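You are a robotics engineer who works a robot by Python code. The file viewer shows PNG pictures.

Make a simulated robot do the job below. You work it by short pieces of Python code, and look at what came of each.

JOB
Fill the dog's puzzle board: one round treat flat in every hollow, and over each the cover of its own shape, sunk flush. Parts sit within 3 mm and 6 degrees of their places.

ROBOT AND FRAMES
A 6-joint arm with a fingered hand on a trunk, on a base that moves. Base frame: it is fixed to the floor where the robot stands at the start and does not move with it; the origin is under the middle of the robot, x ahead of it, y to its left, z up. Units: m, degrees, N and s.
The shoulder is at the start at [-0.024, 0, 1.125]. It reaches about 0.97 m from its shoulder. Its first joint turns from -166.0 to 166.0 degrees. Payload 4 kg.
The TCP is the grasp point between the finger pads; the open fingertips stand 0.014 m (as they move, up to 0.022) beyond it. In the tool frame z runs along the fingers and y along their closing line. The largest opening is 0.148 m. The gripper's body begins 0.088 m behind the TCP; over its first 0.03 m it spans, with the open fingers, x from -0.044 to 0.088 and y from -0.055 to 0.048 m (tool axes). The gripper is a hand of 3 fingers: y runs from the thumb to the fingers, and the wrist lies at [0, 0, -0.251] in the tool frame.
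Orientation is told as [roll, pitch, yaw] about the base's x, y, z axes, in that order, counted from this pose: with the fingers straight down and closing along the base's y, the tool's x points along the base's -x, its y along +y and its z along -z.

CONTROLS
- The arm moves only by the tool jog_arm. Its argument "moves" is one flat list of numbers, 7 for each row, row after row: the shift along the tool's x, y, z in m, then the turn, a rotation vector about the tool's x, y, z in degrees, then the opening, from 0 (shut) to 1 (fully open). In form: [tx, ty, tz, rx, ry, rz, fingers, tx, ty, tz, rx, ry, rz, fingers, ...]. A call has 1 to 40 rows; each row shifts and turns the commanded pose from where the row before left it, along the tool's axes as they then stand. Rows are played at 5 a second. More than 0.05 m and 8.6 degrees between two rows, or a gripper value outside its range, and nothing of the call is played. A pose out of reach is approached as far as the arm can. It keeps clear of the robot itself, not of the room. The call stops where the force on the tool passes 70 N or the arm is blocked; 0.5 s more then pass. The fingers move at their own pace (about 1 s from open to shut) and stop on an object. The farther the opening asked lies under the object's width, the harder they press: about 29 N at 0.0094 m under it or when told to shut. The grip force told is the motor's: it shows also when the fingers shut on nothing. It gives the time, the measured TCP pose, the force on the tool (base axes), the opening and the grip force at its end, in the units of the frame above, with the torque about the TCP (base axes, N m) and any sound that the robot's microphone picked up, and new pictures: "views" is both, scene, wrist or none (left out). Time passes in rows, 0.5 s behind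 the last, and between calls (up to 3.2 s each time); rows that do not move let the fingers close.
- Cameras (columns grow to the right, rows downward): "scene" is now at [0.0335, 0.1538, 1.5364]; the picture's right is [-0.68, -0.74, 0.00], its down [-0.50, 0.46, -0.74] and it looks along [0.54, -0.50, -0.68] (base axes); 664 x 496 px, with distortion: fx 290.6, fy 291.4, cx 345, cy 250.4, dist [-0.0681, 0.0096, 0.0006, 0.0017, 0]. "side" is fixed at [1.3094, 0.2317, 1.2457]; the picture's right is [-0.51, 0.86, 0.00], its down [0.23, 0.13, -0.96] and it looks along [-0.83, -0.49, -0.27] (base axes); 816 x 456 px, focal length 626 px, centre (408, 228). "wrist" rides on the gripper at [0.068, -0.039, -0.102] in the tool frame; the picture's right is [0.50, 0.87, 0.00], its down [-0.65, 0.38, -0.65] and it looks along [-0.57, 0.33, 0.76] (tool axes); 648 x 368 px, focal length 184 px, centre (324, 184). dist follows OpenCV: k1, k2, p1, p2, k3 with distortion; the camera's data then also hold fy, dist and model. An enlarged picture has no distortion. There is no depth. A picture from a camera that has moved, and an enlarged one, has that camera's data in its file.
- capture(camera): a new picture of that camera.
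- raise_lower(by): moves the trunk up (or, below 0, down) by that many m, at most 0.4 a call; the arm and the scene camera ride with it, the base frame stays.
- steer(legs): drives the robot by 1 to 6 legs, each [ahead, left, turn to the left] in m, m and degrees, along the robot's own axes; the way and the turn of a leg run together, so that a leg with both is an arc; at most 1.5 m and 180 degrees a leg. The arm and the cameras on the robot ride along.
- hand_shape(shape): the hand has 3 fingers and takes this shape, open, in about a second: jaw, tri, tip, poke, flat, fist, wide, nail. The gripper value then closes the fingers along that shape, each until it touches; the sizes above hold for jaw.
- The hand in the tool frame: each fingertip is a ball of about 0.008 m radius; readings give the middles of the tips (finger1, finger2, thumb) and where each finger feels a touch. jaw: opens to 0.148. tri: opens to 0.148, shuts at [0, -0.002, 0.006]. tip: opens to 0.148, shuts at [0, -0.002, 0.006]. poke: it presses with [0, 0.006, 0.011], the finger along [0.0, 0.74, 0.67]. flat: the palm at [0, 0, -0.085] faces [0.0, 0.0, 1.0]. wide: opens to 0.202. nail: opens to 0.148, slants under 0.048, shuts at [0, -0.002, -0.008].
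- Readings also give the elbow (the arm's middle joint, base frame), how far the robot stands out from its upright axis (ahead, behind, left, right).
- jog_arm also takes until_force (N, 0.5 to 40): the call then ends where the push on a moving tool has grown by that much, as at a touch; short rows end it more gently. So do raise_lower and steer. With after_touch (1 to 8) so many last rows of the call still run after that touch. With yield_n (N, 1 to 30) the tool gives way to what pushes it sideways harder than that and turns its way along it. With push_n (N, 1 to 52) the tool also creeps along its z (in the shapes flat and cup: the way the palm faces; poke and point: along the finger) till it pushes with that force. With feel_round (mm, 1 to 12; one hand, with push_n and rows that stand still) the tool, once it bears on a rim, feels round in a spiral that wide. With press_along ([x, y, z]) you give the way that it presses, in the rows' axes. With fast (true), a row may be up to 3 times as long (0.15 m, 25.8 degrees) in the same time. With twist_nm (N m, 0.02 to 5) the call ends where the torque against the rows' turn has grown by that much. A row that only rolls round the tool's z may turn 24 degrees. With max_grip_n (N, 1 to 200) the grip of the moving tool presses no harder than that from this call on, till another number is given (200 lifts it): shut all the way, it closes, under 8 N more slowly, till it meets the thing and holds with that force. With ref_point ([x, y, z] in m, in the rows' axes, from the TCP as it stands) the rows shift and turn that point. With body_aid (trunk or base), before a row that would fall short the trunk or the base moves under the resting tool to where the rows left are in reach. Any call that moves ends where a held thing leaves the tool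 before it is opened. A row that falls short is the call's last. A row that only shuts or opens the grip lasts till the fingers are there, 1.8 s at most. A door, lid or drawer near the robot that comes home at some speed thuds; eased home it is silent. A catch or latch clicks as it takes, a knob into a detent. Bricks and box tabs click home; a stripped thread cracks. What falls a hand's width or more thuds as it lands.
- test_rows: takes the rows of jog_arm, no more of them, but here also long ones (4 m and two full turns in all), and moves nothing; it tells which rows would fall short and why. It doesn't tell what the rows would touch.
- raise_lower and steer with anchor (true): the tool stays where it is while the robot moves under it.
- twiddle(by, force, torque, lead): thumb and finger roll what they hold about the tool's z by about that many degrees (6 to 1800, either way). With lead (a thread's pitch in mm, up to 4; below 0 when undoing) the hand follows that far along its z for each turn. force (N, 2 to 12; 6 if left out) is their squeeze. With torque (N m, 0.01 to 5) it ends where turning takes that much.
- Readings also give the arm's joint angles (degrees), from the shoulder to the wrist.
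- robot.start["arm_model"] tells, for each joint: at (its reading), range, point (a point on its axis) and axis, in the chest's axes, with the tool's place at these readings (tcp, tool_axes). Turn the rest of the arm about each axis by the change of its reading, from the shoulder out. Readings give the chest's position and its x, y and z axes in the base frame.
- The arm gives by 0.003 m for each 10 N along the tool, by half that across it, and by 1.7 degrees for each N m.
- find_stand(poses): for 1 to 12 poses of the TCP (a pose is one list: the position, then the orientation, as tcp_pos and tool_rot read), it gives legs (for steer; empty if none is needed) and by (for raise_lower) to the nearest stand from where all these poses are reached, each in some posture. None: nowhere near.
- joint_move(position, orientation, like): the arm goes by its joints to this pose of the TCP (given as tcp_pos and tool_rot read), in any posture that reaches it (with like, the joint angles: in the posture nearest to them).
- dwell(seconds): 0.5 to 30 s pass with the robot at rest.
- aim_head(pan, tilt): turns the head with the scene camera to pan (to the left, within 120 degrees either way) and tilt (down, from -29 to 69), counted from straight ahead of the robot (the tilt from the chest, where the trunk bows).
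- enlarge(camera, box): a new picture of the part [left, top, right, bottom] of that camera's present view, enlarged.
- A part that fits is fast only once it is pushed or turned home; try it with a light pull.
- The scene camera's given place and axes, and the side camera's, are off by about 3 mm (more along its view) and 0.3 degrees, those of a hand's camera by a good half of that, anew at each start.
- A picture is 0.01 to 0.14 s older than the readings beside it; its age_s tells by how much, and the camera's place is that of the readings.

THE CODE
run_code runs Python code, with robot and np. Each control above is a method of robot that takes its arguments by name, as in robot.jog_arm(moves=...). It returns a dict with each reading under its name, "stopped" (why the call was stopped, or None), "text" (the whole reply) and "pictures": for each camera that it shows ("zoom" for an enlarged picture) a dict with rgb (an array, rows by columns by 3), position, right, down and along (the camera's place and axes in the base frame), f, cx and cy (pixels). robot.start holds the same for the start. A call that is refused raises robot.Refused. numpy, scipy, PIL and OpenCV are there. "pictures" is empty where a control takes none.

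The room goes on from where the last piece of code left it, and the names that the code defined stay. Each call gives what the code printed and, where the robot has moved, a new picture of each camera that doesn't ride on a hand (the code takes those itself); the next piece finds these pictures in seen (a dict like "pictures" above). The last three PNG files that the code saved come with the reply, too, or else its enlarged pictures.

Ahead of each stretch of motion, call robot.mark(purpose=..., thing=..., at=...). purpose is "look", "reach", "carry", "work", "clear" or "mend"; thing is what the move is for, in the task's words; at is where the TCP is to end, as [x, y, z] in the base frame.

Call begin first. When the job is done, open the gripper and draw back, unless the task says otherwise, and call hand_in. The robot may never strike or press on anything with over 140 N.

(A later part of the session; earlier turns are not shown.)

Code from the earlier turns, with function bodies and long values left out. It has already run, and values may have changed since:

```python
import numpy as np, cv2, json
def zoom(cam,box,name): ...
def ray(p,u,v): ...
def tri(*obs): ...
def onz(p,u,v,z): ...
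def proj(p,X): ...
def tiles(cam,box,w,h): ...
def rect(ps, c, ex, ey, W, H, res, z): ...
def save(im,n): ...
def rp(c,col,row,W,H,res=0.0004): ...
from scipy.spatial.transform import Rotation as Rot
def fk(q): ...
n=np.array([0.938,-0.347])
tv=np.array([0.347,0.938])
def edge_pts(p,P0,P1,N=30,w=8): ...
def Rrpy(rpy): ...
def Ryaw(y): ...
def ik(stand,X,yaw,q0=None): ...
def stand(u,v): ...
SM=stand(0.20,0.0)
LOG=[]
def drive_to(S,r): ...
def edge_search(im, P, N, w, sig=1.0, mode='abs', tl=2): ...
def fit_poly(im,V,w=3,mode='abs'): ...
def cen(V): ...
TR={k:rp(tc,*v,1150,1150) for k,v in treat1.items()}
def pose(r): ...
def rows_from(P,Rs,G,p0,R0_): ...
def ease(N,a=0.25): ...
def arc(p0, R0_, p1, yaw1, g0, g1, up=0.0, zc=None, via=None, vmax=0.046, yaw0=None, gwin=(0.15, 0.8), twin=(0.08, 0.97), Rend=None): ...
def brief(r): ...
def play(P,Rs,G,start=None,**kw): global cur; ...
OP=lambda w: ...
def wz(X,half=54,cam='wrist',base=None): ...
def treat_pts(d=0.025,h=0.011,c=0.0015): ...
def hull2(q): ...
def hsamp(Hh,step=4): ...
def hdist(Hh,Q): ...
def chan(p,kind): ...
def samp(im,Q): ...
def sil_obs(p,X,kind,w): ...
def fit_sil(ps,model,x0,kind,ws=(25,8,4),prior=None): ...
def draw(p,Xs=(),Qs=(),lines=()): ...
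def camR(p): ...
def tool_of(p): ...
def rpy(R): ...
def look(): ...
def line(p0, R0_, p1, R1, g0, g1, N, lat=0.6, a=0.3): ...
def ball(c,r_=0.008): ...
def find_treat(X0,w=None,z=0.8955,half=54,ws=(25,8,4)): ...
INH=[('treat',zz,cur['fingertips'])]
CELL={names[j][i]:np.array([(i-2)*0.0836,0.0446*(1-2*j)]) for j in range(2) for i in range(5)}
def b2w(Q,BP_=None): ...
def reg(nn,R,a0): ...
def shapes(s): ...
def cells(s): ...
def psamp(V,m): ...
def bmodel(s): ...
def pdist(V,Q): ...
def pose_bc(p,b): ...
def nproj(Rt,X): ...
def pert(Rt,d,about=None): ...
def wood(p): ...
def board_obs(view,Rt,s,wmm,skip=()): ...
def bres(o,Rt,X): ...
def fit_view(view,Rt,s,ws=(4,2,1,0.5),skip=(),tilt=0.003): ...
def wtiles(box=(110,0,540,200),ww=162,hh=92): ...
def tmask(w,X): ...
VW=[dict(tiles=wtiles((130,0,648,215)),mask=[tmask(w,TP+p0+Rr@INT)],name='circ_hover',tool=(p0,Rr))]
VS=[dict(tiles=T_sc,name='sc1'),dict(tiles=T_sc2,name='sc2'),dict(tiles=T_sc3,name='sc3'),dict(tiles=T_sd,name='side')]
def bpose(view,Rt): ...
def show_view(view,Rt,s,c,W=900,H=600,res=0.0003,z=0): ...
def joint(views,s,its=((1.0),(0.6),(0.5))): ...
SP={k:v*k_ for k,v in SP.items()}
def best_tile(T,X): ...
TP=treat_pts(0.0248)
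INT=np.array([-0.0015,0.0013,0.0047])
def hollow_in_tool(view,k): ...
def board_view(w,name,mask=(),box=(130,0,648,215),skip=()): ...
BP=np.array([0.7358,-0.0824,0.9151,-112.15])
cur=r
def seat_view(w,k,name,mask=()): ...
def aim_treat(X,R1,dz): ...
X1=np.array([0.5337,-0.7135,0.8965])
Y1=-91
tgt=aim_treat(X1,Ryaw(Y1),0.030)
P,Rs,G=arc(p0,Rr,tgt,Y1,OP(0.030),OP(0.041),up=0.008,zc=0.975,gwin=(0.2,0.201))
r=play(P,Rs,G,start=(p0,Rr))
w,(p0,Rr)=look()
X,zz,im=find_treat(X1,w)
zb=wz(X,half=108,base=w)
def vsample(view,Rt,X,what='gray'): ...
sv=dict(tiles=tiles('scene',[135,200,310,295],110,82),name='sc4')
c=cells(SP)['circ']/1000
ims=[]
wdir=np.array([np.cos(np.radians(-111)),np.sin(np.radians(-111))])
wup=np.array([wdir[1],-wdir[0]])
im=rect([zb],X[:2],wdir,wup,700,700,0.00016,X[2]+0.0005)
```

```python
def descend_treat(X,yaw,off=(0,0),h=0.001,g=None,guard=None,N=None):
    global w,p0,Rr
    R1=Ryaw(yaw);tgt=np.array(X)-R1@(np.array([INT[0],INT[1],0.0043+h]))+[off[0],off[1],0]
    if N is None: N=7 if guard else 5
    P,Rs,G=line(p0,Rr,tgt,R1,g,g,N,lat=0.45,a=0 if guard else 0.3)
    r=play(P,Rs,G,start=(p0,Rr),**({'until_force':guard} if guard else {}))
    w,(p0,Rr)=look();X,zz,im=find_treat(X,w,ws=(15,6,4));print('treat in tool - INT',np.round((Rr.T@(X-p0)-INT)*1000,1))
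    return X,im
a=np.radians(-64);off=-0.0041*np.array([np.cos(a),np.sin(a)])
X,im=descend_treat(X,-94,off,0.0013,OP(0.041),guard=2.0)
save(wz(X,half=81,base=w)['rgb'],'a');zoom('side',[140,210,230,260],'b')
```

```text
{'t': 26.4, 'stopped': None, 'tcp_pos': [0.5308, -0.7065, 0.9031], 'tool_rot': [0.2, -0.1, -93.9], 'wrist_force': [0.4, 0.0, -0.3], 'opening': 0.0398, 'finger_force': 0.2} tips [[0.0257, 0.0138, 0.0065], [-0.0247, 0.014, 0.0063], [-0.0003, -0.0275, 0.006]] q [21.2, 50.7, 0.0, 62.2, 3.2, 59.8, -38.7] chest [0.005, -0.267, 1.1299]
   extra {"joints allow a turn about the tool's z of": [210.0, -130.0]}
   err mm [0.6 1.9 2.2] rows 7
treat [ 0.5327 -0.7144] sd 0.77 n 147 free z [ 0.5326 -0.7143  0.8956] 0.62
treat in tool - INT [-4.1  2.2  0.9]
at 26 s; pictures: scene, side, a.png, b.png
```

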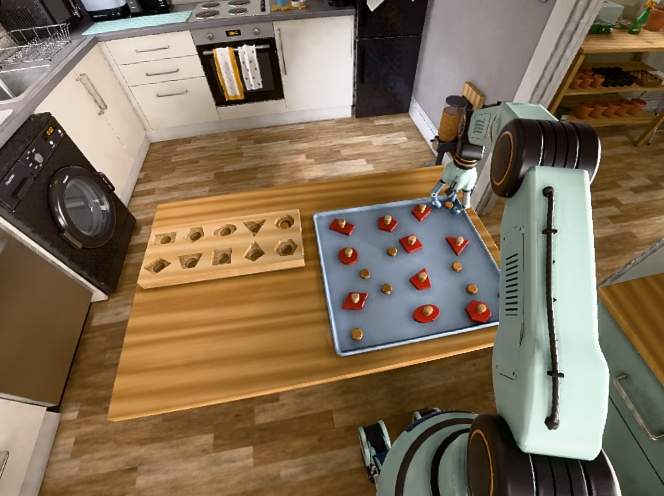

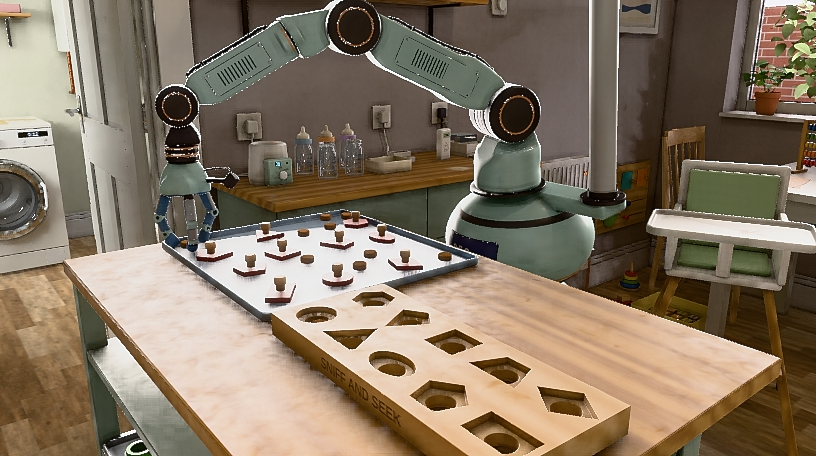

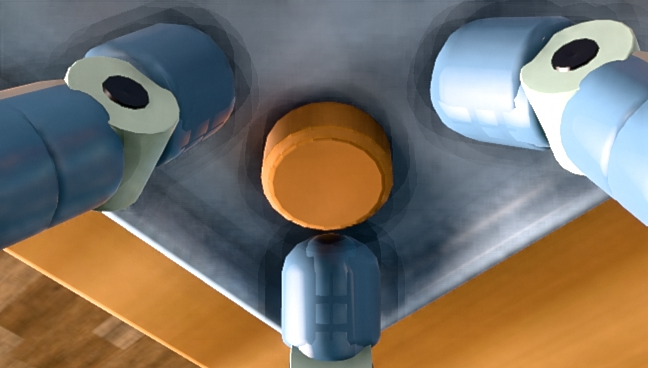

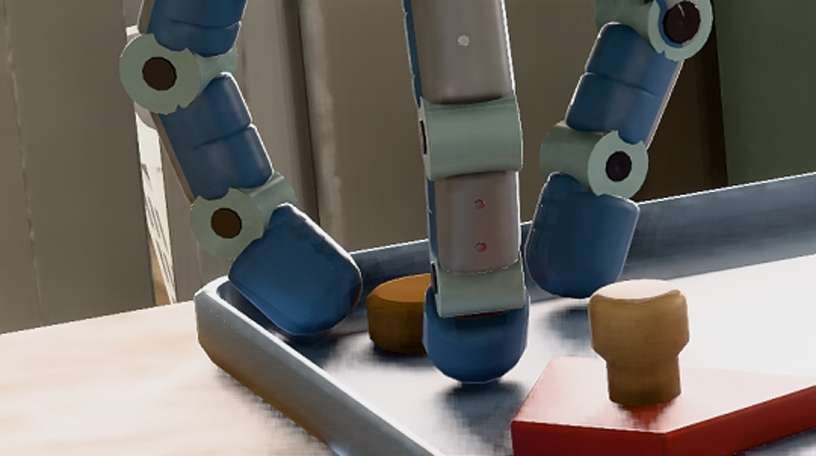

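```python
def sink(k,yaw,r_=22.6,err=0.8):
    V=shapes(SP)[k];g=np.arange(-50,50,.5);Q=np.stack(np.meshgrid(g,g),-1).reshape(-1,2);Q=Q[pdist(V,Q)>-err];out=9
    for a in (30,150,270):
        an=np.radians(a+yaw-BP[3]);d=np.array([np.cos(an),np.sin(an)])
        for t in np.linspace(0,1,12):
            c=d*(r_+2.5+17*t);hz=9+11*t;dd=np.linalg.norm(Q-c,axis=1).min()
            if dd<9: out=min(out,hz-np.sqrt(81-dd*dd))
    return out
for k in CELL: 
    ys=np.arange(-142,-22,6);s_=[sink(k,y) for y in ys];print(k,ys[np.argmax(s_)],np.round(s_,1).tolist())
def grip(n_=6,shift=(0,0,0)):
    global cur,w,p0,Rr
    r=robot.jog_arm(moves=[*map(float,Rr.T@np.array(shift)),0,0,0,0.0],max_grip_n=n_);cur=r;LOG.append(r);brief(r)
    w,(p0,Rr)=look();return r
def held_treat():
    global HT
    X,zz,im=find_treat(p0+Rr@INT,w,z=(p0+Rr@INT)[2],ws=(15,6,3));HT=Rr.T@(X-p0);print('held at',np.round(HT*1000,1));return im
def carry_treat(k,yaw,up=0.012):
    global w,p0,Rr
    h=b2w(cells(SP)[k]/1000)[0];tgt=h-Ryaw(yaw)@HT+[0,0,0.011+0.016]
    robot.mark(purpose='carry',thing='treat',at=[tgt[0],tgt[1],0.93])
    P,Rs,G=arc(p0,Rr,tgt,yaw,0,0,up=up,zc=0.985)
    r=play(P,Rs,G,start=(p0,Rr));w,(p0,Rr)=look()
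    v=board_view(w,k+'_hover',[tmask(w,TP+p0+Rr@HT)]);ht=hollow_in_tool(v,k);print('hollow - treat bottom',np.round((ht-HT-[0,0,.011])*1000,1));return v
r=grip(6,shift=np.r_[-off*0.5,-0.0003]);im=held_treat();save(im,'a')
if all(t is not None for t in r.get('touch',[None])) and 0.018<r['opening']<0.024:
    v=carry_treat('hexa',-82);save(draw(wz(p0+[0,0,-0.02],half=81,base=w),[TP+p0+Rr@HT]),'b')
```

```text
rect -88 [0.0, 0.0, 0.0, 0.0, 0.0, 0.0, 0.0, 0.0, 0.0, 0.0, 0.0, 0.0, 0.0, 0.0, 0.0, 0.0, 0.0, 0.0, 0.0, 0.0]
pent -136 [0.0, 0.0, 0.0, 0.0, 0.0, 0.0, 0.0, 0.0, 0.0, 0.0, 0.0, 0.0, 0.0, 0.0, 0.0, 0.0, 0.0, 0.0, 0.0, 0.0]
elli -88 [0.0, 0.0, 0.0, 0.0, 0.0, 0.0, 0.0, 0.0, 0.0, 0.0, 0.0, 0.0, 0.0, 0.0, 0.0, 0.0, 0.0, 0.0, 0.0, 0.0]
tria -112 [0.0, 0.0, 0.0, 0.3, 1.1, 2.6, 1.0, 0.3, 0.0, 0.0, 0.0, 0.0, 0.0, 0.0, 0.0, 0.0, 0.0, 0.0, 0.0, 0.0]
circ -142 [0.1, 0.1, 0.1, 0.1, 0.1, 0.1, 0.1, 0.1, 0.1, 0.1, 0.1, 0.1, 0.1, 0.1, 0.1, 0.1, 0.1, 0.1, 0.1, 0.1]
rhom -88 [0.0, 0.0, 0.0, 0.0, 0.0, 0.0, 0.0, 0.0, 0.0, 0.0, 0.0, 0.0, 0.0, 0.0, 0.0, 0.0, 0.0, 0.0, 0.0, 0.0]
trap -88 [0.0, 0.0, 0.0, 0.0, 0.0, 0.0, 0.0, 0.0, 0.0, 0.0, 0.0, 0.0, 0.0, 0.0, 0.0, 0.0, 0.0, 0.0, 0.0, 0.0]
squa -130 [0.0, 0.0, 0.0, 0.0, 0.0, 0.0, 0.0, 0.0, 0.0, 0.0, 0.0, 0.0, 0.0, 0.0, 0.0, 0.0, 0.0, 0.0, 0.0, 0.0]
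kite -52 [0.0, 0.0, 0.0, 0.0, 0.0, 0.0, 0.0, 0.0, 0.0, 0.0, 0.0, 0.0, 0.0, 0.0, 0.0, 0.1, 0.0, 0.0, 0.0, 0.0]
hexa -82 [1.0, 0.5, 0.2, 0.1, 0.0, 0.0, 0.1, 0.1, 0.3, 0.5, 1.0, 0.5, 0.2, 0.1, 0.0, 0.0, 0.1, 0.1, 0.3, 0.5]
{'t': 27.1, 'stopped': None, 'tcp_pos': [0.5324, -0.7079, 0.9021], 'tool_rot': [0.3, -0.1, -93.9], 'wrist_force': [0.7, 0.4, 0.9], 'opening': 0.0239, 'finger_force': 0.0} tips [[0.019, 0.0111, 0.0052], [-0.0192, 0.011, 0.0058], [0.0005, -0.0193, 0.0062]] q [21.3, 51.1, 0.0, 61.4, 3.2, 60.2, -38.7] chest [0.0049, -0.267, 1.1299]
   extra {"joints allow a turn about the tool's z of": [210.0, -130.0]}
treat [ 0.5329 -0.7114] sd 0.92 n 154 free z [ 0.5333 -0.712   0.8975] 0.77
held at [-2.9  1.8  5.7]
at 27 s; pictures: scene, side, a.png
```

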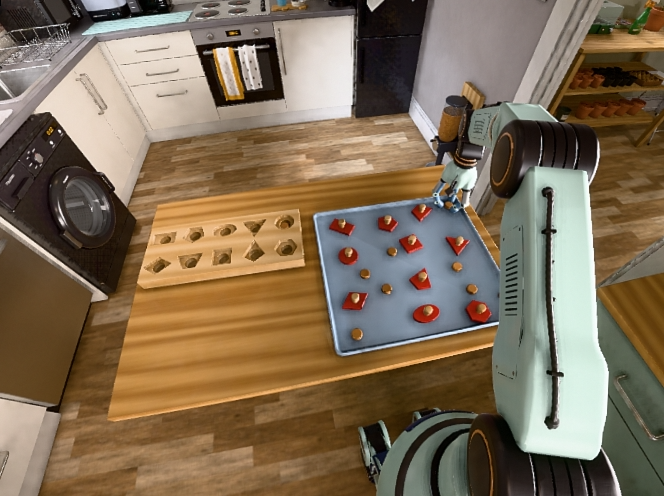

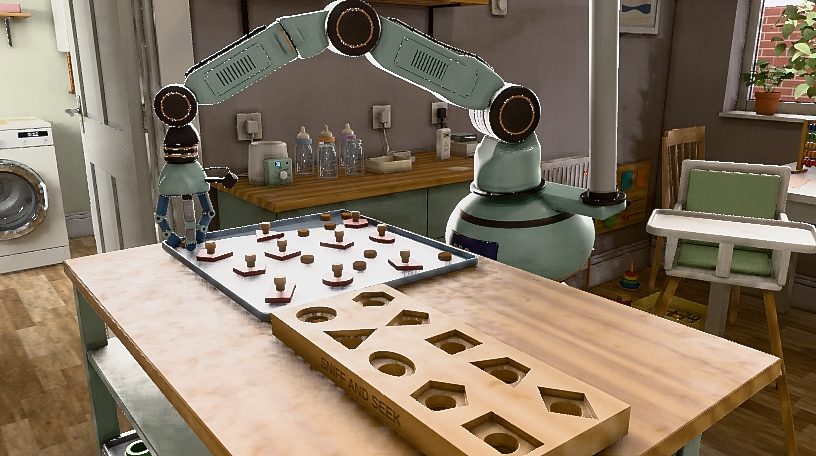

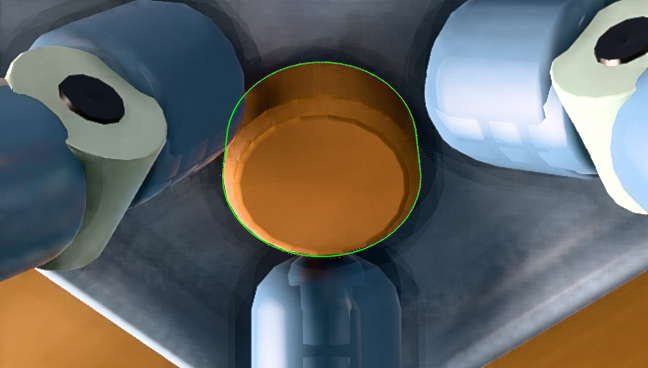

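```python
r=grip(6);im=held_treat();save(im,'a')
if all(t is not None for t in r.get('touch',[None])) and 0.018<r['opening']<0.024:
    v=carry_treat('hexa',-82);save(draw(wz(p0+[0,0,-0.02],half=81,base=w),[TP+p0+Rr@HT]),'b')
```

```text
{'t': 27.8, 'stopped': None, 'tcp_pos': [0.5323, -0.7078, 0.9019], 'tool_rot': [0.3, -0.1, -93.9], 'wrist_force': [0.1, -0.2, -0.3], 'opening': 0.0196, 'finger_force': 4.3} tips [[0.0152, 0.0086, 0.0059], [-0.0168, 0.0094, 0.0055], [0.0, -0.0167, 0.0053]] q [21.3, 51.1, 0.0, 61.5, 3.2, 60.2, -38.7] chest [0.0049, -0.267, 1.1299]
   extra {'mean force': [-0.28, 0.13, 0.69], 'touch': [[0.01, 0.0071, 0.0086], [-0.0118, 0.0067, 0.0078], [-0.0001, -0.0111, 0.0063]], "joints allow a turn about the tool's z of": [210.0, -130.0]}
treat [ 0.5341 -0.7102] sd 1.12 n 95 free z [ 0.535  -0.7114  0.8958] 0.77
held at [-2.4  3.4  7.3]
{'t': 31.3, 'stopped': None, 'tcp_pos': [0.6277, -0.2189, 0.9457], 'tool_rot': [-0.1, -0.4, -82.0], 'wrist_force': [1.0, 0.3, 0.9], 'opening': 0.0191, 'finger_force': 3.9} tips [[0.0152, 0.0086, 0.0059], [-0.0168, 0.0094, 0.0055], [0.0, -0.0167, 0.0053]] q [-26.3, 38.2, 0.0, 80.1, -4.5, 55.1, 0.6] chest [0.0049, -0.2671, 1.1299]
   extra {'touch': [[0.0096, 0.008, 0.0083], [-0.0127, 0.0068, 0.0077], [-0.0004, -0.0097, 0.0081]], "joints allow a turn about the tool's z of": [170.0, -170.0]}
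   err mm [ 0.7  0.2 -3.7] rows 15
hexa_hover n 424 med 0.6 (array([ 0.7367, -0.0826,  0.9158]), array([  -0.0057,    0.3493, -112.0823]))
hollow - treat bottom [ 0.2  2.2 11.7]
at 31 s; pictures: scene, side, a.png, b.png
```

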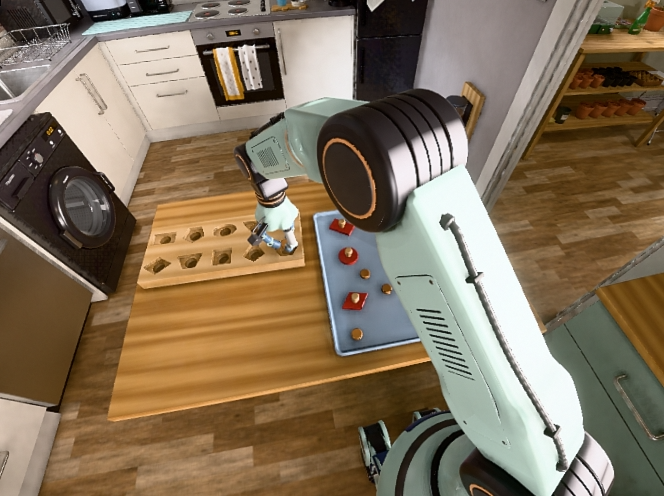

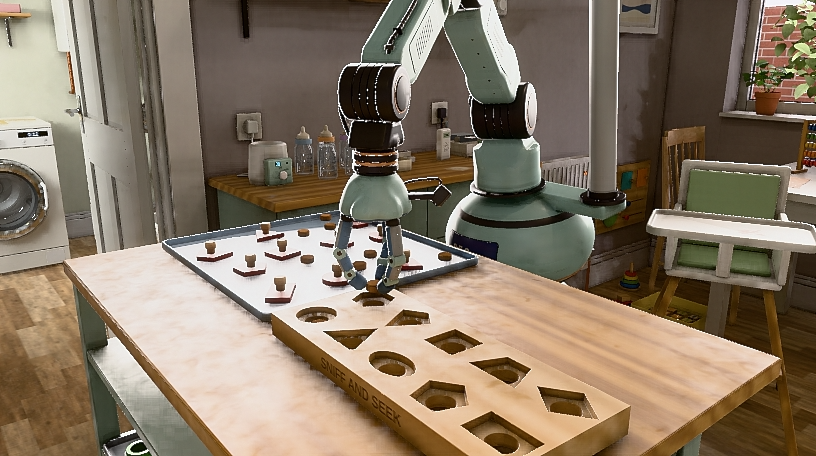

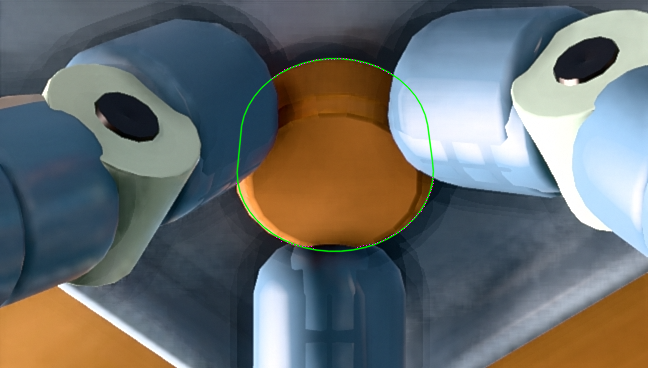

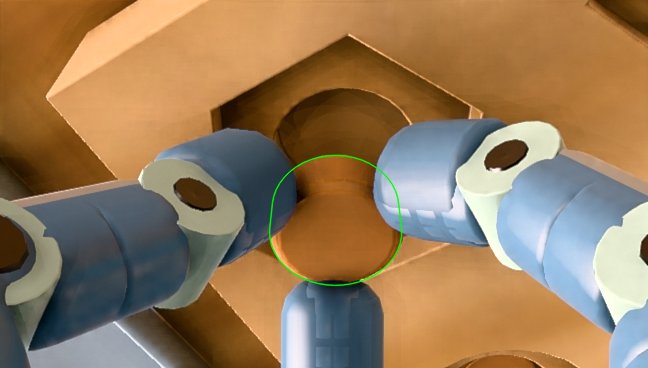

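```python
A72=np.linspace(0,2*np.pi,90,endpoint=False);C72=np.c_[np.cos(A72),np.sin(A72),0*A72]
def top_fit(zz,X0,zsig=0.002,win=(0.003,0.003),vis=None):
    # fits the treat's top face (circle r 10.9 mm) and its shoulder; X0 world; coarse search across the view, then edges
    X0=np.array(X0,float);g=cv2.GaussianBlur(zz['rgb'].astype(np.float32).mean(-1),(0,0),1.0);gx=cv2.Sobel(g,cv2.CV_32F,1,0);gy=cv2.Sobel(g,cv2.CV_32F,0,1)
    I=cv2.GaussianBlur(zz['rgb'].astype(np.float32),(0,0),1)+6;M=cv2.erode((((I[...,0]-I[...,2])/(I[...,0]+I[...,2]))>0.2).astype(np.uint8),np.ones((5,5),np.uint8)).astype(np.float32)
    def score(o):
        sc=0
        for rr,dz,wt in ((0.0109,0,1),(0.0124,-0.0015,.7)):
            q=proj(zz,o+C72*rr+[0,0,dz]);T=np.roll(q,-1,0)-np.roll(q,1,0);T/=np.linalg.norm(T,axis=1)[:,None]
            sc+=wt*(np.sqrt(np.minimum(np.abs(samp(gx,q)*T[:,1]-samp(gy,q)*T[:,0]),30))*samp(M,q)).mean()
        return sc
    ray_=X0-zz['position'];ray_/=-ray_[2]
    best=max(((score(o),tuple(o)) for dx in np.arange(-win[0],win[0]+1e-6,.0002) for dy in np.arange(-win[1],win[1]+1e-6,.0002) for o in [X0+[dx,dy,0]]))
    o=np.array(best[1])
    if zsig>0:
        best=max(((score(u)-0.08*(dz/zsig)**2,tuple(u)) for dz in np.arange(-.003,.0031,.0005) for dx in np.arange(-.0003,.00031,.0001) for dy in np.arange(-.0003,.00031,.0001) for u in [o+ray_*dz+[dx,dy,0]]));o=np.array(best[1])
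    im=zz['rgb'].copy()
    for X in (o+C72*0.0109,o+C72*0.0124-[0,0,.0015]):
        for q in proj(zz,X)[::2]: cv2.circle(im,(int((q[0]-.5)*16),int((q[1]-.5)*16)),12,(0,255,0),-1,cv2.LINE_AA,4)
    return o,im,best[0]
def held_treat(z0=0.0055):
    global HT
    X0=p0+Rr@np.array([INT[0],INT[1]+0.0005,z0]);zz=wz(X0,base=w);X,im,sc=top_fit(zz,X0);HT=Rr.T@(X-p0);print('held at',np.round(HT*1000,1),round(sc,2));return im
im=held_treat(0.0063);save(im,'a')
X,im,sc=top_fit(INH[0][1],np.array([0.5011,-0.6403,0.8958]));pp,RR=tool_of(INH[0][1]);print('first treat',np.round(RR.T@(X-pp)*1000,1),sc);save(im,'b')
print('hollow - treat bottom',np.round((hollow_in_tool(v,'hexa')-HT-[0,0,.011])*1000,1))
```

```text
held at [0.1 2.2 5.8] 4.51
first treat [-3.5  1.8  7.7] 5.613444095667324
hollow - treat bottom [-2.2  3.5 13.2]
at 31 s; pictures: a.png, b.png
```

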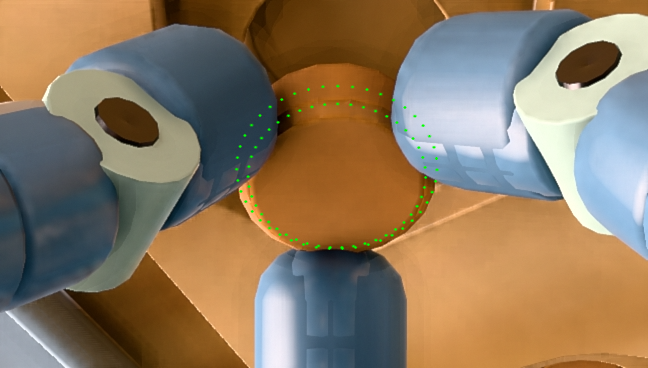

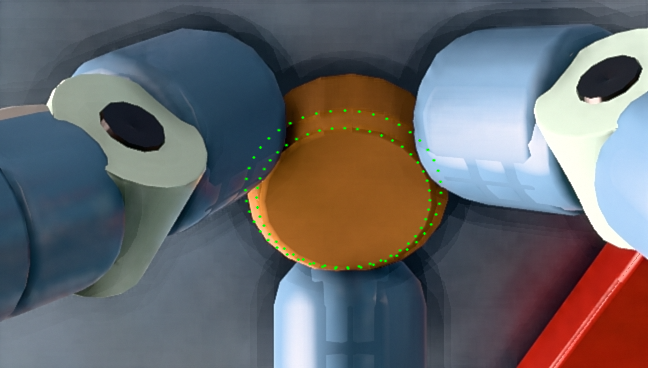

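```python
FD=np.array([-0.866,0.5,0]);LD=np.array([0.5,0.866,0])
def tip_centre(r):
    T=np.array(r['fingertips'])[:,:2];A=2*(T[1:]-T[0]);b=(T[1:]**2).sum(1)-(T[0]**2).sum();return np.linalg.solve(A,b)
CO=np.array([-0.0007,0.0015])
HT=np.array([-0.0015,0.0029,0.0063]);print(tip_centre(cur)+CO)
def lower_treat(v,k,lead=0.0007,zt=0.0148):
    global w,p0,Rr
    ht=hollow_in_tool(v,k);d=ht-np.array([HT[0],HT[1],zt])+lead*FD
    P,Rs,G=line(p0,Rr,p0+Rr@d,Rr,0,0,4,lat=0.6)
    r=play(P,Rs,G,start=(p0,Rr));w,(p0,Rr)=look()
    v=board_view(w,k+'_low',[tmask(w,TP+p0+Rr@HT)]);e=hollow_in_tool(v,k)-np.array([HT[0],HT[1],zt])+lead*FD;print('left over mm',np.round(e*1000,1));return v,e
v,e=lower_treat(v,'hexa')
save(draw(wz(p0+Rr@HT,half=54,base=w),[TP+p0+Rr@HT]),'a');zoom('side',[325,265,415,315],'b')
```

```text
[-0.0017  0.0026]
{'t': 32.6, 'stopped': None, 'tcp_pos': [0.6294, -0.2212, 0.9307], 'tool_rot': [0.0, -0.3, -82.0], 'wrist_force': [0.1, 0.2, -0.1], 'opening': 0.0191, 'finger_force': 4.3} tips [[0.0152, 0.0086, 0.0059], [-0.0168, 0.0094, 0.0055], [0.0, -0.0167, 0.0053]] q [-26.0, 39.7, 0.0, 79.8, -4.4, 53.7, 0.4] chest [0.0049, -0.267, 1.1299]
   extra {'touch': [[0.0096, 0.0069, 0.0081], [-0.0125, 0.0068, 0.0073], [0.0007, -0.0102, 0.0082]], "joints allow a turn about the tool's z of": [170.0, -170.0]}
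   err mm [ 0.2 -0.5  1.2] rows 4
hexa_low n 382 med 0.57 (array([ 0.7365, -0.0824,  0.9151]), array([  -0.0286,    0.3007, -112.0427]))
left over mm [0.2 0.3 0.5]
at 33 s; pictures: scene, side, a.png, b.png
```

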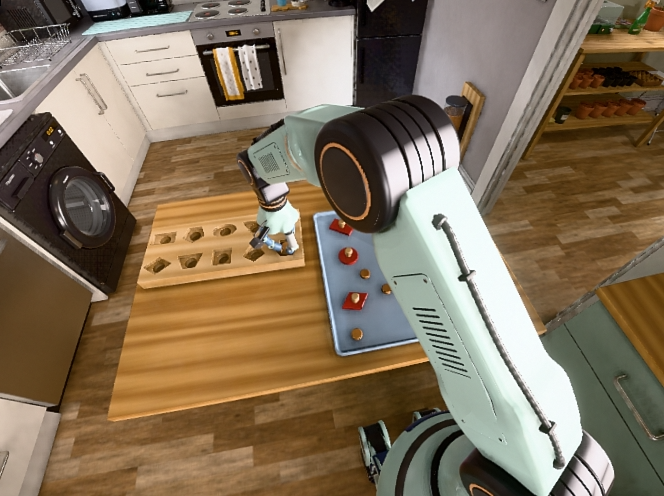

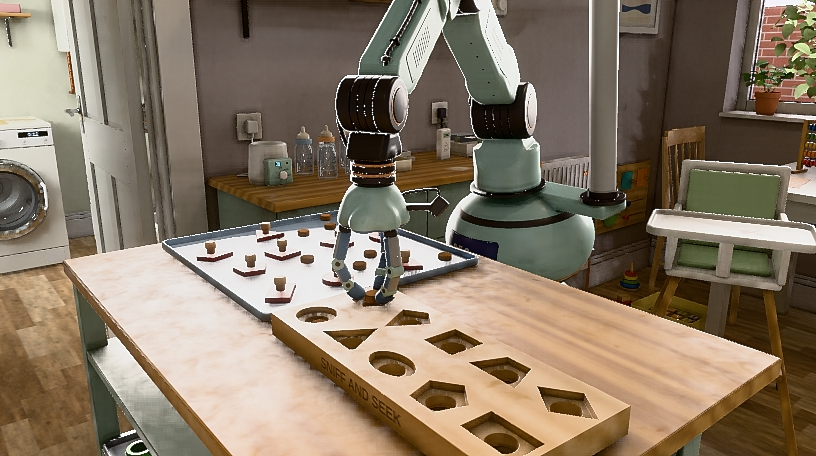

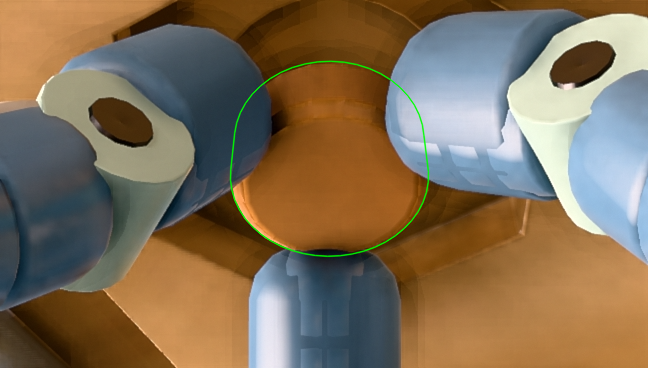

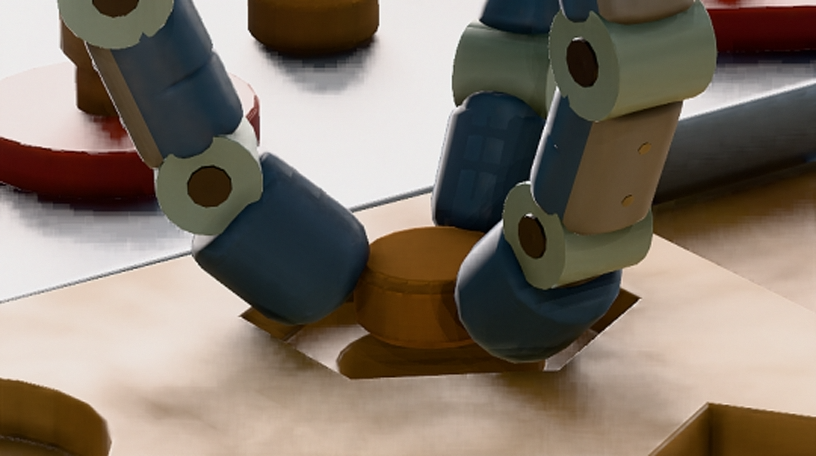

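```python
def seat(view,k,extra=()):
    c=cells(SP)[k]/1000;res=0.0001;im=show_view(view,view['Rt'],SP,c,460,460,res,z=-0.012)
    g=cv2.GaussianBlur(im.astype(np.float32).mean(-1),(0,0),1.2);gx=cv2.Sobel(g,cv2.CV_32F,1,0);gy=cv2.Sobel(g,cv2.CV_32F,0,1)
    Rt=view['Rt'];C=-Rt[0].T@Rt[1];sh=(C[:2]-c)/(C[2]+0.012)*0.0013;best=None;U=C72[:,:2]*[1,-1]
    pc=c-(C[:2]-c)/(C[2]+0.009)*0.003
    for dx in np.arange(-3.8,3.81,.1):
        for dy in np.arange(-3.8,3.81,.1):
            if dx*dx+dy*dy>15.5: continue
            sc=0
            for rr,o,wt in ((11.1,np.zeros(2),1),(12.3,sh*1000,1)):
                Q=np.array([dx,dy])+o+C72[:,:2]*rr;ok=np.linalg.norm(Q-(pc-c)*1000,axis=1)<15.3;q=230+Q*[1,-1]/0.1
                sc+=wt*(np.sqrt(np.minimum(np.abs(samp(gx,q)*U[:,0]+samp(gy,q)*U[:,1]),30))*ok).sum()/max(ok.sum(),60)
            if best is None or sc>best[0]: best=(sc,dx,dy)
    for q in 230+(np.array(best[1:])+C72[::3,:2]*11.1)*[1,-1]/0.1: cv2.circle(im,(int(q[0]),int(q[1])),1,(0,255,0),-1)
    cv2.drawMarker(im,(230,230),(255,255,255),cv2.MARKER_CROSS,10);print('seat',k,np.round(best[1:],1),'|',round(float(np.hypot(*best[1:])),1),'score',round(best[0],1));return im,np.array(best[1:])
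DROPS=[]
def release_treat(k,e,op=0.030):
    global cur,w,p0,Rr
    robot.mark(purpose='clear',thing='treat',at=[float(x) for x in p0])
    r=robot.jog_arm(moves=[0,0,0,0,0,0,OP(op)]);cur=r;LOG.append(r);brief(r)
    w,(p0,Rr)=look();v=board_view(w,k+'_rel');v['tiles'].insert(0,wz(p0+[0,0,-0.027],base=w));im,o=seat(v,k)
    ow=Rot.from_euler('z',BP[3],degrees=True).apply([*o,0]);ot=Rr.T@ow;print('in tool: along finger2',round(ot@FD,1),'lateral',round(ot@LD,1));DROPS.append((k,e,ot));return im
im=release_treat('hexa',e)
im0,_=seat([x for x in VW if x['name']=='circ_rel'][0],'circ');im1,_=seat(sv,'circ')
save(np.hstack([im,im0,im1]),'a')
```

```text
{'t': 33.6, 'stopped': None, 'tcp_pos': [0.6295, -0.2212, 0.9306], 'tool_rot': [0.0, -0.3, -82.0], 'wrist_force': [0.3, -0.6, -0.2], 'opening': 0.0293, 'finger_force': 0.0} tips [[0.0187, 0.0112, 0.006], [-0.0199, 0.0104, 0.006], [-0.0006, -0.0221, 0.0064]] q [-26.0, 39.7, 0.0, 79.8, -4.4, 53.7, 0.4] chest [0.0049, -0.267, 1.1299]
   extra {'mean force': [0.03, -0.13, -0.19], "joints allow a turn about the tool's z of": [170.0, -170.0]}
hexa_rel n 387 med 0.57 (array([ 0.7366, -0.0824,  0.915 ]), array([  -0.0253,    0.2005, -112.0642]))
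seat hexa [-0.2  0.4] | 0.4 score 9.3
in tool: along finger2 0.2 lateral 0.4
seat circ [-2.4 -2.4] | 3.4 score 9.5
seat circ [-2.1 -2.2] | 3.0 score 9.5
at 34 s; pictures: scene, side, a.png
```

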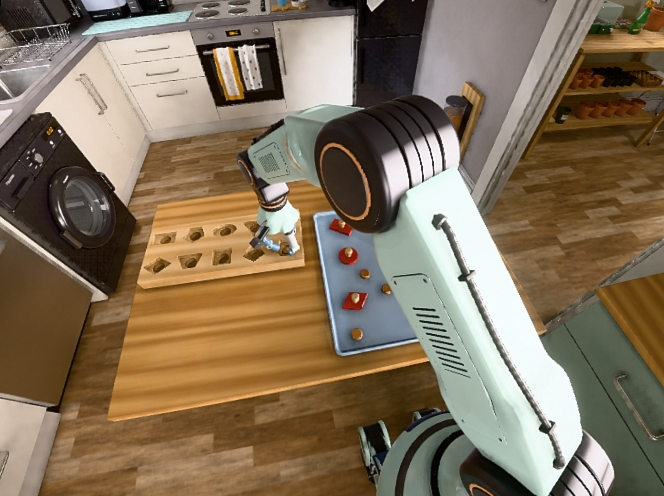

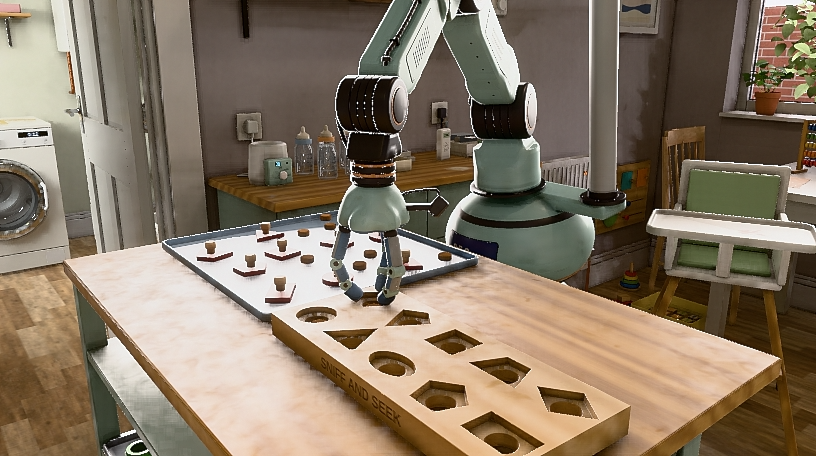

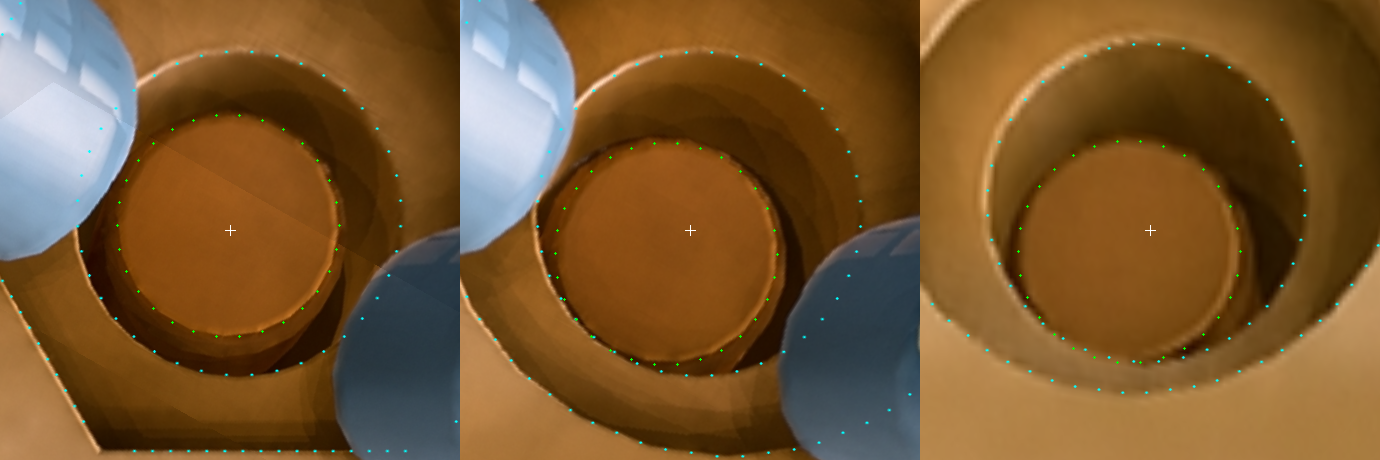

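```python
SOFF=np.array([0.0025,0.003])
def reach_treat(key,yaw,op=0.044,off=(0,0),g0=0.030,up=0.008,zc=0.975,dz=0.030):
    global w,p0,Rr
    X1=np.r_[TR[key]+SOFF,0.8958];tgt=aim_treat(X1,Ryaw(yaw),dz)+[off[0],off[1],0]
    robot.mark(purpose='reach',thing='treat',at=[tgt[0],tgt[1],0.901])
    P,Rs,G=arc(p0,Rr,tgt,yaw,OP(g0),OP(op),up=up,zc=zc,gwin=(0.2,0.201))
    r=play(P,Rs,G,start=(p0,Rr));w,(p0,Rr)=look()
    X,zz,im=find_treat(X1,w,ws=(40,12,4));print('treat in tool - INT',np.round((Rr.T@(X-p0)-INT)*1000,1),'vs scene',np.round((X[:2]-TR[key])*1000,1));return X,im
def take_treat(X,yaw,op=0.044,off=(0,0),h=0.0008,n_=5):
    global w,p0,Rr,HT
    R1=Ryaw(yaw);tgt=np.array(X)-R1@(np.array([INT[0],INT[1]+0.0005,0.0043+h]))+[off[0],off[1],0]
    P,Rs,G=line(p0,Rr,tgt,R1,OP(op),OP(op),5,lat=0.45,a=0.35)
    P=np.vstack([P,P[-1]]);Rs=Rs+[Rs[-1]];G=np.r_[G,0]
    r=play(P,Rs,G,start=(p0,Rr),max_grip_n=n_);w,(p0,Rr)=look()
    ok=all(t is not None for t in r.get('touch',[None])) and 0.018<r['opening']<0.0235
    X2,zz,im=find_treat(p0+Rr@(INT+[0,0.0005,0.0005]),w,z=X[2],ws=(15,6,3));Xt=Rr.T@(X2-p0)
    tc_=tip_centre(r)+CO;lat=Xt@LD;tz=np.mean([t[2] for t in r['touch']]) if ok else 0
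    zt=0.0043+h+0.0005;alongv=(Xt@FD-(Xt[2]-zt)*0.66);along=0.5*(alongv+np.r_[tc_,0]@FD)
    HT=along*FD+lat*LD+[0,0,zt];print('ok',ok,'seen',np.round(Xt*1000,1),'tips',np.round(tc_*1000,1),'HT',np.round(HT*1000,1),'touch z',round(tz*1000,1))
    return ok,im
X,im=reach_treat('t6',-60);save(im,'a');save(wz(X,half=108,base=w)['rgb'],'b')
```

```text
{'t': 36.2, 'stopped': None, 'tcp_pos': [0.3441, -0.2562, 0.9307], 'tool_rot': [0.1, -0.3, -60.1], 'wrist_force': [-0.1, 1.1, 0.6], 'opening': 0.0433, 'finger_force': 0.1} tips [[0.0262, 0.015, 0.0063], [-0.0263, 0.0148, 0.0062], [0.0, -0.0297, 0.0053]] q [-24.9, 7.6, 0.0, 140.5, -8.0, 25.1, -17.8] chest [0.0047, -0.2672, 1.1299]
   extra {"joints allow a turn about the tool's z of": [190.0, -150.0]}
   err mm [-0.6  0.2  0.2] rows 10
treat [ 0.3482 -0.2547] sd 0.48 n 180 free z [ 0.3476 -0.2544  0.8969] 0.34
treat in tool - INT [ 1.4  1.6 29.6] vs scene [3.5 5.7]
at 36 s; pictures: scene, side, a.png, b.png
```

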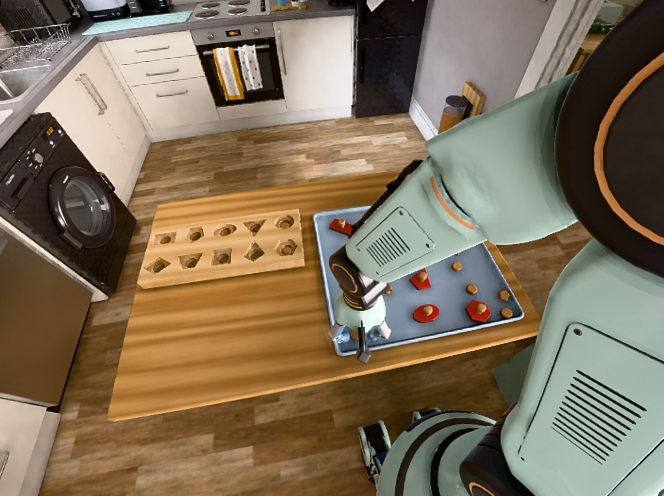

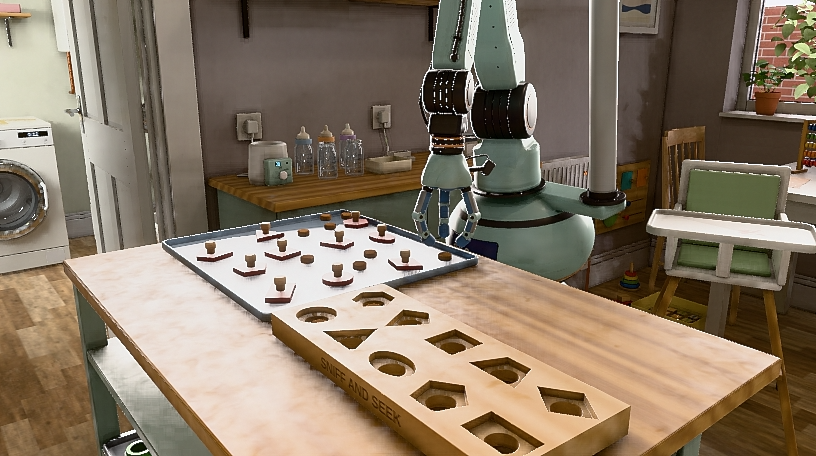

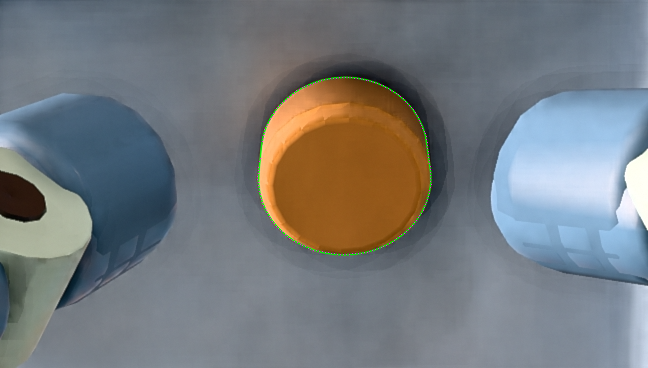

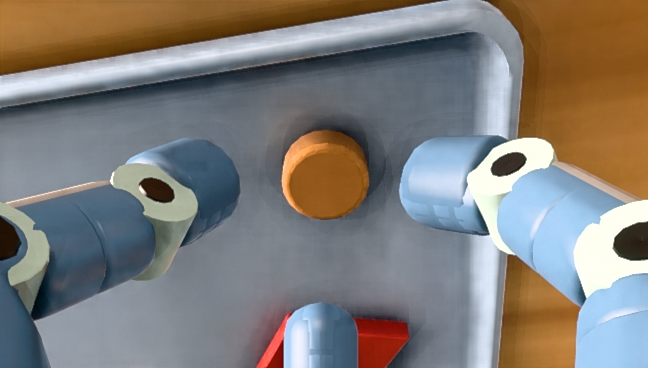

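```python
def place_treat(k,yaw):
    v=carry_treat(k,yaw);v,e=lower_treat(v,k,lead=0.0005,zt=0.0153)
    im=draw(wz(p0+Rr@HT,half=54,base=w),[TP+p0+Rr@HT]);return e,im
ok,im=take_treat(X,-60);save(im,'a')
if ok:
    e,im=place_treat('kite',-60);save(im,'b')
    if np.hypot(*e[:2])<0.0011: save(release_treat('kite',e),'c')
```

```text
{'t': 38.7, 'stopped': None, 'tcp_pos': [0.3456, -0.2542, 0.9014], 'tool_rot': [0.0, -0.4, -60.0], 'wrist_force': [0.3, -0.8, -0.6], 'opening': 0.0219, 'finger_force': 4.8} tips [[0.0149, 0.0084, 0.0067], [-0.017, 0.0098, 0.0065], [0.0007, -0.0181, 0.0066]] q [-24.9, 12.7, 0.0, 141.0, -10.2, 19.6, -15.6] chest [0.0049, -0.267, 1.1299]
   extra {'touch': [[0.0101, 0.0058, 0.0057], [-0.0119, 0.0061, 0.0058], [0.0002, -0.0122, 0.0072]], "joints allow a turn about the tool's z of": [190.0, -150.0]}
   err mm [ 0.3 -0.2 -0.6] rows 6
treat [ 0.3468 -0.2544] sd 0.87 n 122 free z [ 0.347  -0.2546  0.8965] 0.86
ok True seen [-1.2  1.   4.4] tips [-2.1  1.6] HT [-2.   1.5  5.6] touch z 6.2
{'t': 41.3, 'stopped': None, 'tcp_pos': [0.6591, -0.1409, 0.9473], 'tool_rot': [-0.3, 0.2, -60.1], 'wrist_force': [-0.2, 0.0, 0.2], 'opening': 0.022, 'finger_force': 5.2} tips [[0.0146, 0.0077, 0.0062], [-0.0173, 0.0088, 0.005], [0.0007, -0.0181, 0.0066]] q [-32.9, 45.6, 0.0, 66.0, -4.5, 62.3, -15.1] chest [0.0049, -0.267, 1.1299]
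   extra {'touch': [[0.0083, 0.0065, 0.0064], [-0.0117, 0.0064, 0.0071], [0.0003, -0.0127, 0.0071]], "joints allow a turn about the tool's z of": [180.0, -150.0]}
   err mm [-1.   1.3 -0.4] rows 11
kite_hover n 551 med 0.39 (array([ 0.7371, -0.0825,  0.9151]), array([   0.0105,    0.2652, -112.0702]))
hollow - treat bottom [-2.3  2.2 15.2]
{'t': 42.6, 'stopped': None, 'tcp_pos': [0.6632, -0.1422, 0.9315], 'tool_rot': [-0.1, 0.1, -60.0], 'wrist_force': [-0.1, 0.3, 0.0], 'opening': 0.021, 'finger_force': 5.3} tips [[0.0146, 0.0077, 0.0062], [-0.0168, 0.0087, 0.006], [0.0007, -0.0181, 0.0066]] q [-32.6, 47.2, 0.0, 65.6, -4.6, 61.0, -15.3] chest [0.0048, -0.267, 1.1299]
   extra {'touch': [[0.0081, 0.0068, 0.006], [-0.0121, 0.0065, 0.0072], [0.0003, -0.0122, 0.0082]], "joints allow a turn about the tool's z of": [180.0, -150.0]}
   err mm [1.2 0.4 1.5] rows 4
kite_low n 427 med 0.47 (array([ 0.7377, -0.0822,  0.9154]), array([  -0.1619,    0.3512, -112.2017]))
left over mm [ 0.6 -0.4  0.9]
{'t': 43.5, 'stopped': None, 'tcp_pos': [0.6634, -0.1423, 0.9313], 'tool_rot': [-0.1, 0.1, -60.0], 'wrist_force': [0.0, 0.1, 0.0], 'opening': 0.0295, 'finger_force': 0.0} tips [[0.0189, 0.0102, 0.0062], [-0.0207, 0.0123, 0.0063], [0.0, -0.0224, 0.0058]] q [-32.6, 47.2, 0.0, 65.6, -4.6, 61.0, -15.3] chest [0.0049, -0.267, 1.1299]
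   extra {'mean force': [-0.17, 0.04, -0.11], "joints allow a turn about the tool's z of": [180.0, -150.0]}
kite_rel n 419 med 0.48 (array([ 0.7376, -0.0822,  0.9154]), array([  -0.1742,    0.3459, -112.204 ]))
seat kite [-0.6  1.2] | 1.3 score 8.3
in tool: along finger2 1.1 lateral 0.8
at 44 s; pictures: scene, side, a.png, b.png, c.png
```

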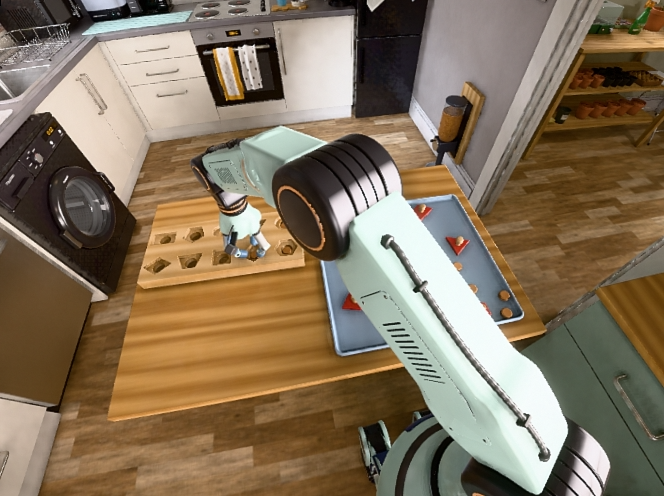

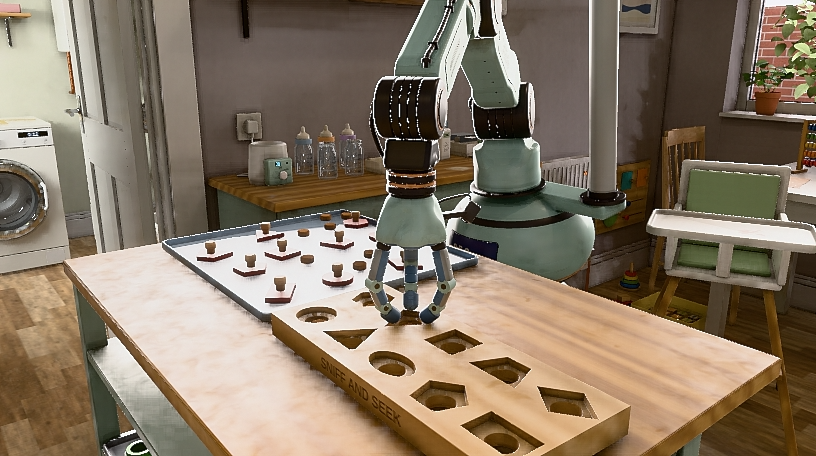

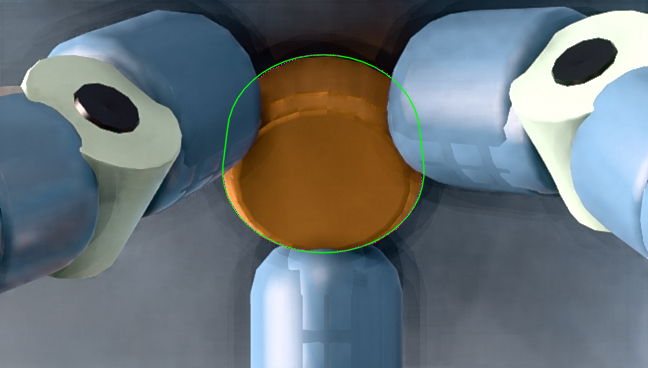

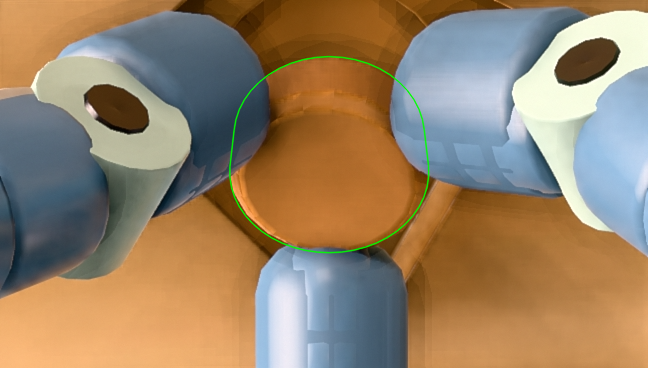

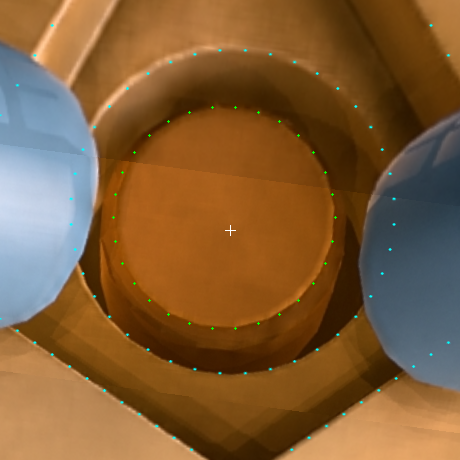

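```python
SOFF=np.array([0.003,0.004])
Y=-60;X1=np.r_[TR['t4']+SOFF,0.896];tgt=aim_treat(X1,Ryaw(Y),0.052)
robot.mark(purpose='reach',thing='treat',at=[tgt[0],tgt[1],0.901])
P,Rs,G=arc(p0,Rr,tgt,Y,OP(0.030),OP(0.044),up=0.008,zc=0.98,gwin=(0.2,0.201))
r=play(P,Rs,G,start=(p0,Rr))
leg=drive_to((SM[0],SM[1],-20.0),r);leg[2]=0.0;print(leg)
r=robot.steer(legs=[leg],anchor=True);cur=r;LOG.append(r);print(r['text'])
x,y,h=r['robot x, y, heading'];print(np.array([x,y])@n,np.array([x,y])@tv)
w,(p0,Rr)=look();print(p0,rpy(Rr))
X,zz,im=find_treat(X1,w,ws=(40,12,4));print('treat in tool - INT',np.round((Rr.T@(X-p0)-INT)*1000,1),'vs scene',np.round((X[:2]-TR['t4'])*1000,1))
save(cv2.resize(w['rgb'],None,fx=1.5,fy=1.5),'a')
```

```text
{'t': 45.9, 'stopped': None, 'tcp_pos': [0.467, -0.3593, 0.9537], 'tool_rot': [-0.1, -0.1, -59.6], 'wrist_force': [0.2, -0.1, -0.2], 'opening': 0.0434, 'finger_force': 0.1} tips [[0.0263, 0.0144, 0.0058], [-0.0264, 0.0148, 0.0058], [0.0005, -0.0302, 0.0066]] q [-9.6, 17.7, 0.0, 115.9, -2.1, 38.9, -39.3] chest [0.0051, -0.267, 1.1299]
   extra {"joints allow a turn about the tool's z of": [210.0, -130.0]}
   err mm [ 1.7 -0.5  1. ] rows 10
[0.04893214757876694, 0.2503326885033789, 0.0]
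t: 51.5
tcp_pos: [0.4662, -0.3617, 0.9518]
tool_rot: [-0.2, -0.1, -59.6]
wrist_force: [-0.4, -1.3, 0.3]
wrist_torque: [-0.03, -0.03, -0.02]
opening: 0.0434
finger_force: 0.2
shape: jaw
fingertips: [[0.0263, 0.0144, 0.0058], [-0.0264, 0.0148, 0.0058], [0.0005, -0.0302, 0.0066]]
joint angles: [25.7, 16.6, 0.0, 118.9, 5.2, 37.7, -80.0]
elbow: [0.31, -0.1793, 1.4517]
trunk travel left (down, up): [-0.275, 0.042]
robot x, y, heading: [0.1882, -0.0696, -19.9]
stands out: [0.431, 0.278, 0.347, 0.26]
chest position: [0.1354, -0.049, 1.1297]
chest axes: [[0.9319, -0.3377, -0.1321], [0.3408, 0.9402, 0.0003], [0.1241, -0.0453, 0.9912]]
head pan, tilt: [-11.9, 54.0]
0.20068279999999997 2.0600000000007894e-05
[ 0.4667 -0.3619  0.9527] [ -0.1496   0.0313 -59.6415]
treat [ 0.4678 -0.3599] sd 0.33 n 171 free z [ 0.4675 -0.3597  0.8964] 0.32
treat in tool - INT [ 3.   0.6 51.5] vs scene [3.3 3.7]
at 51 s; pictures: scene, side, a.png
```

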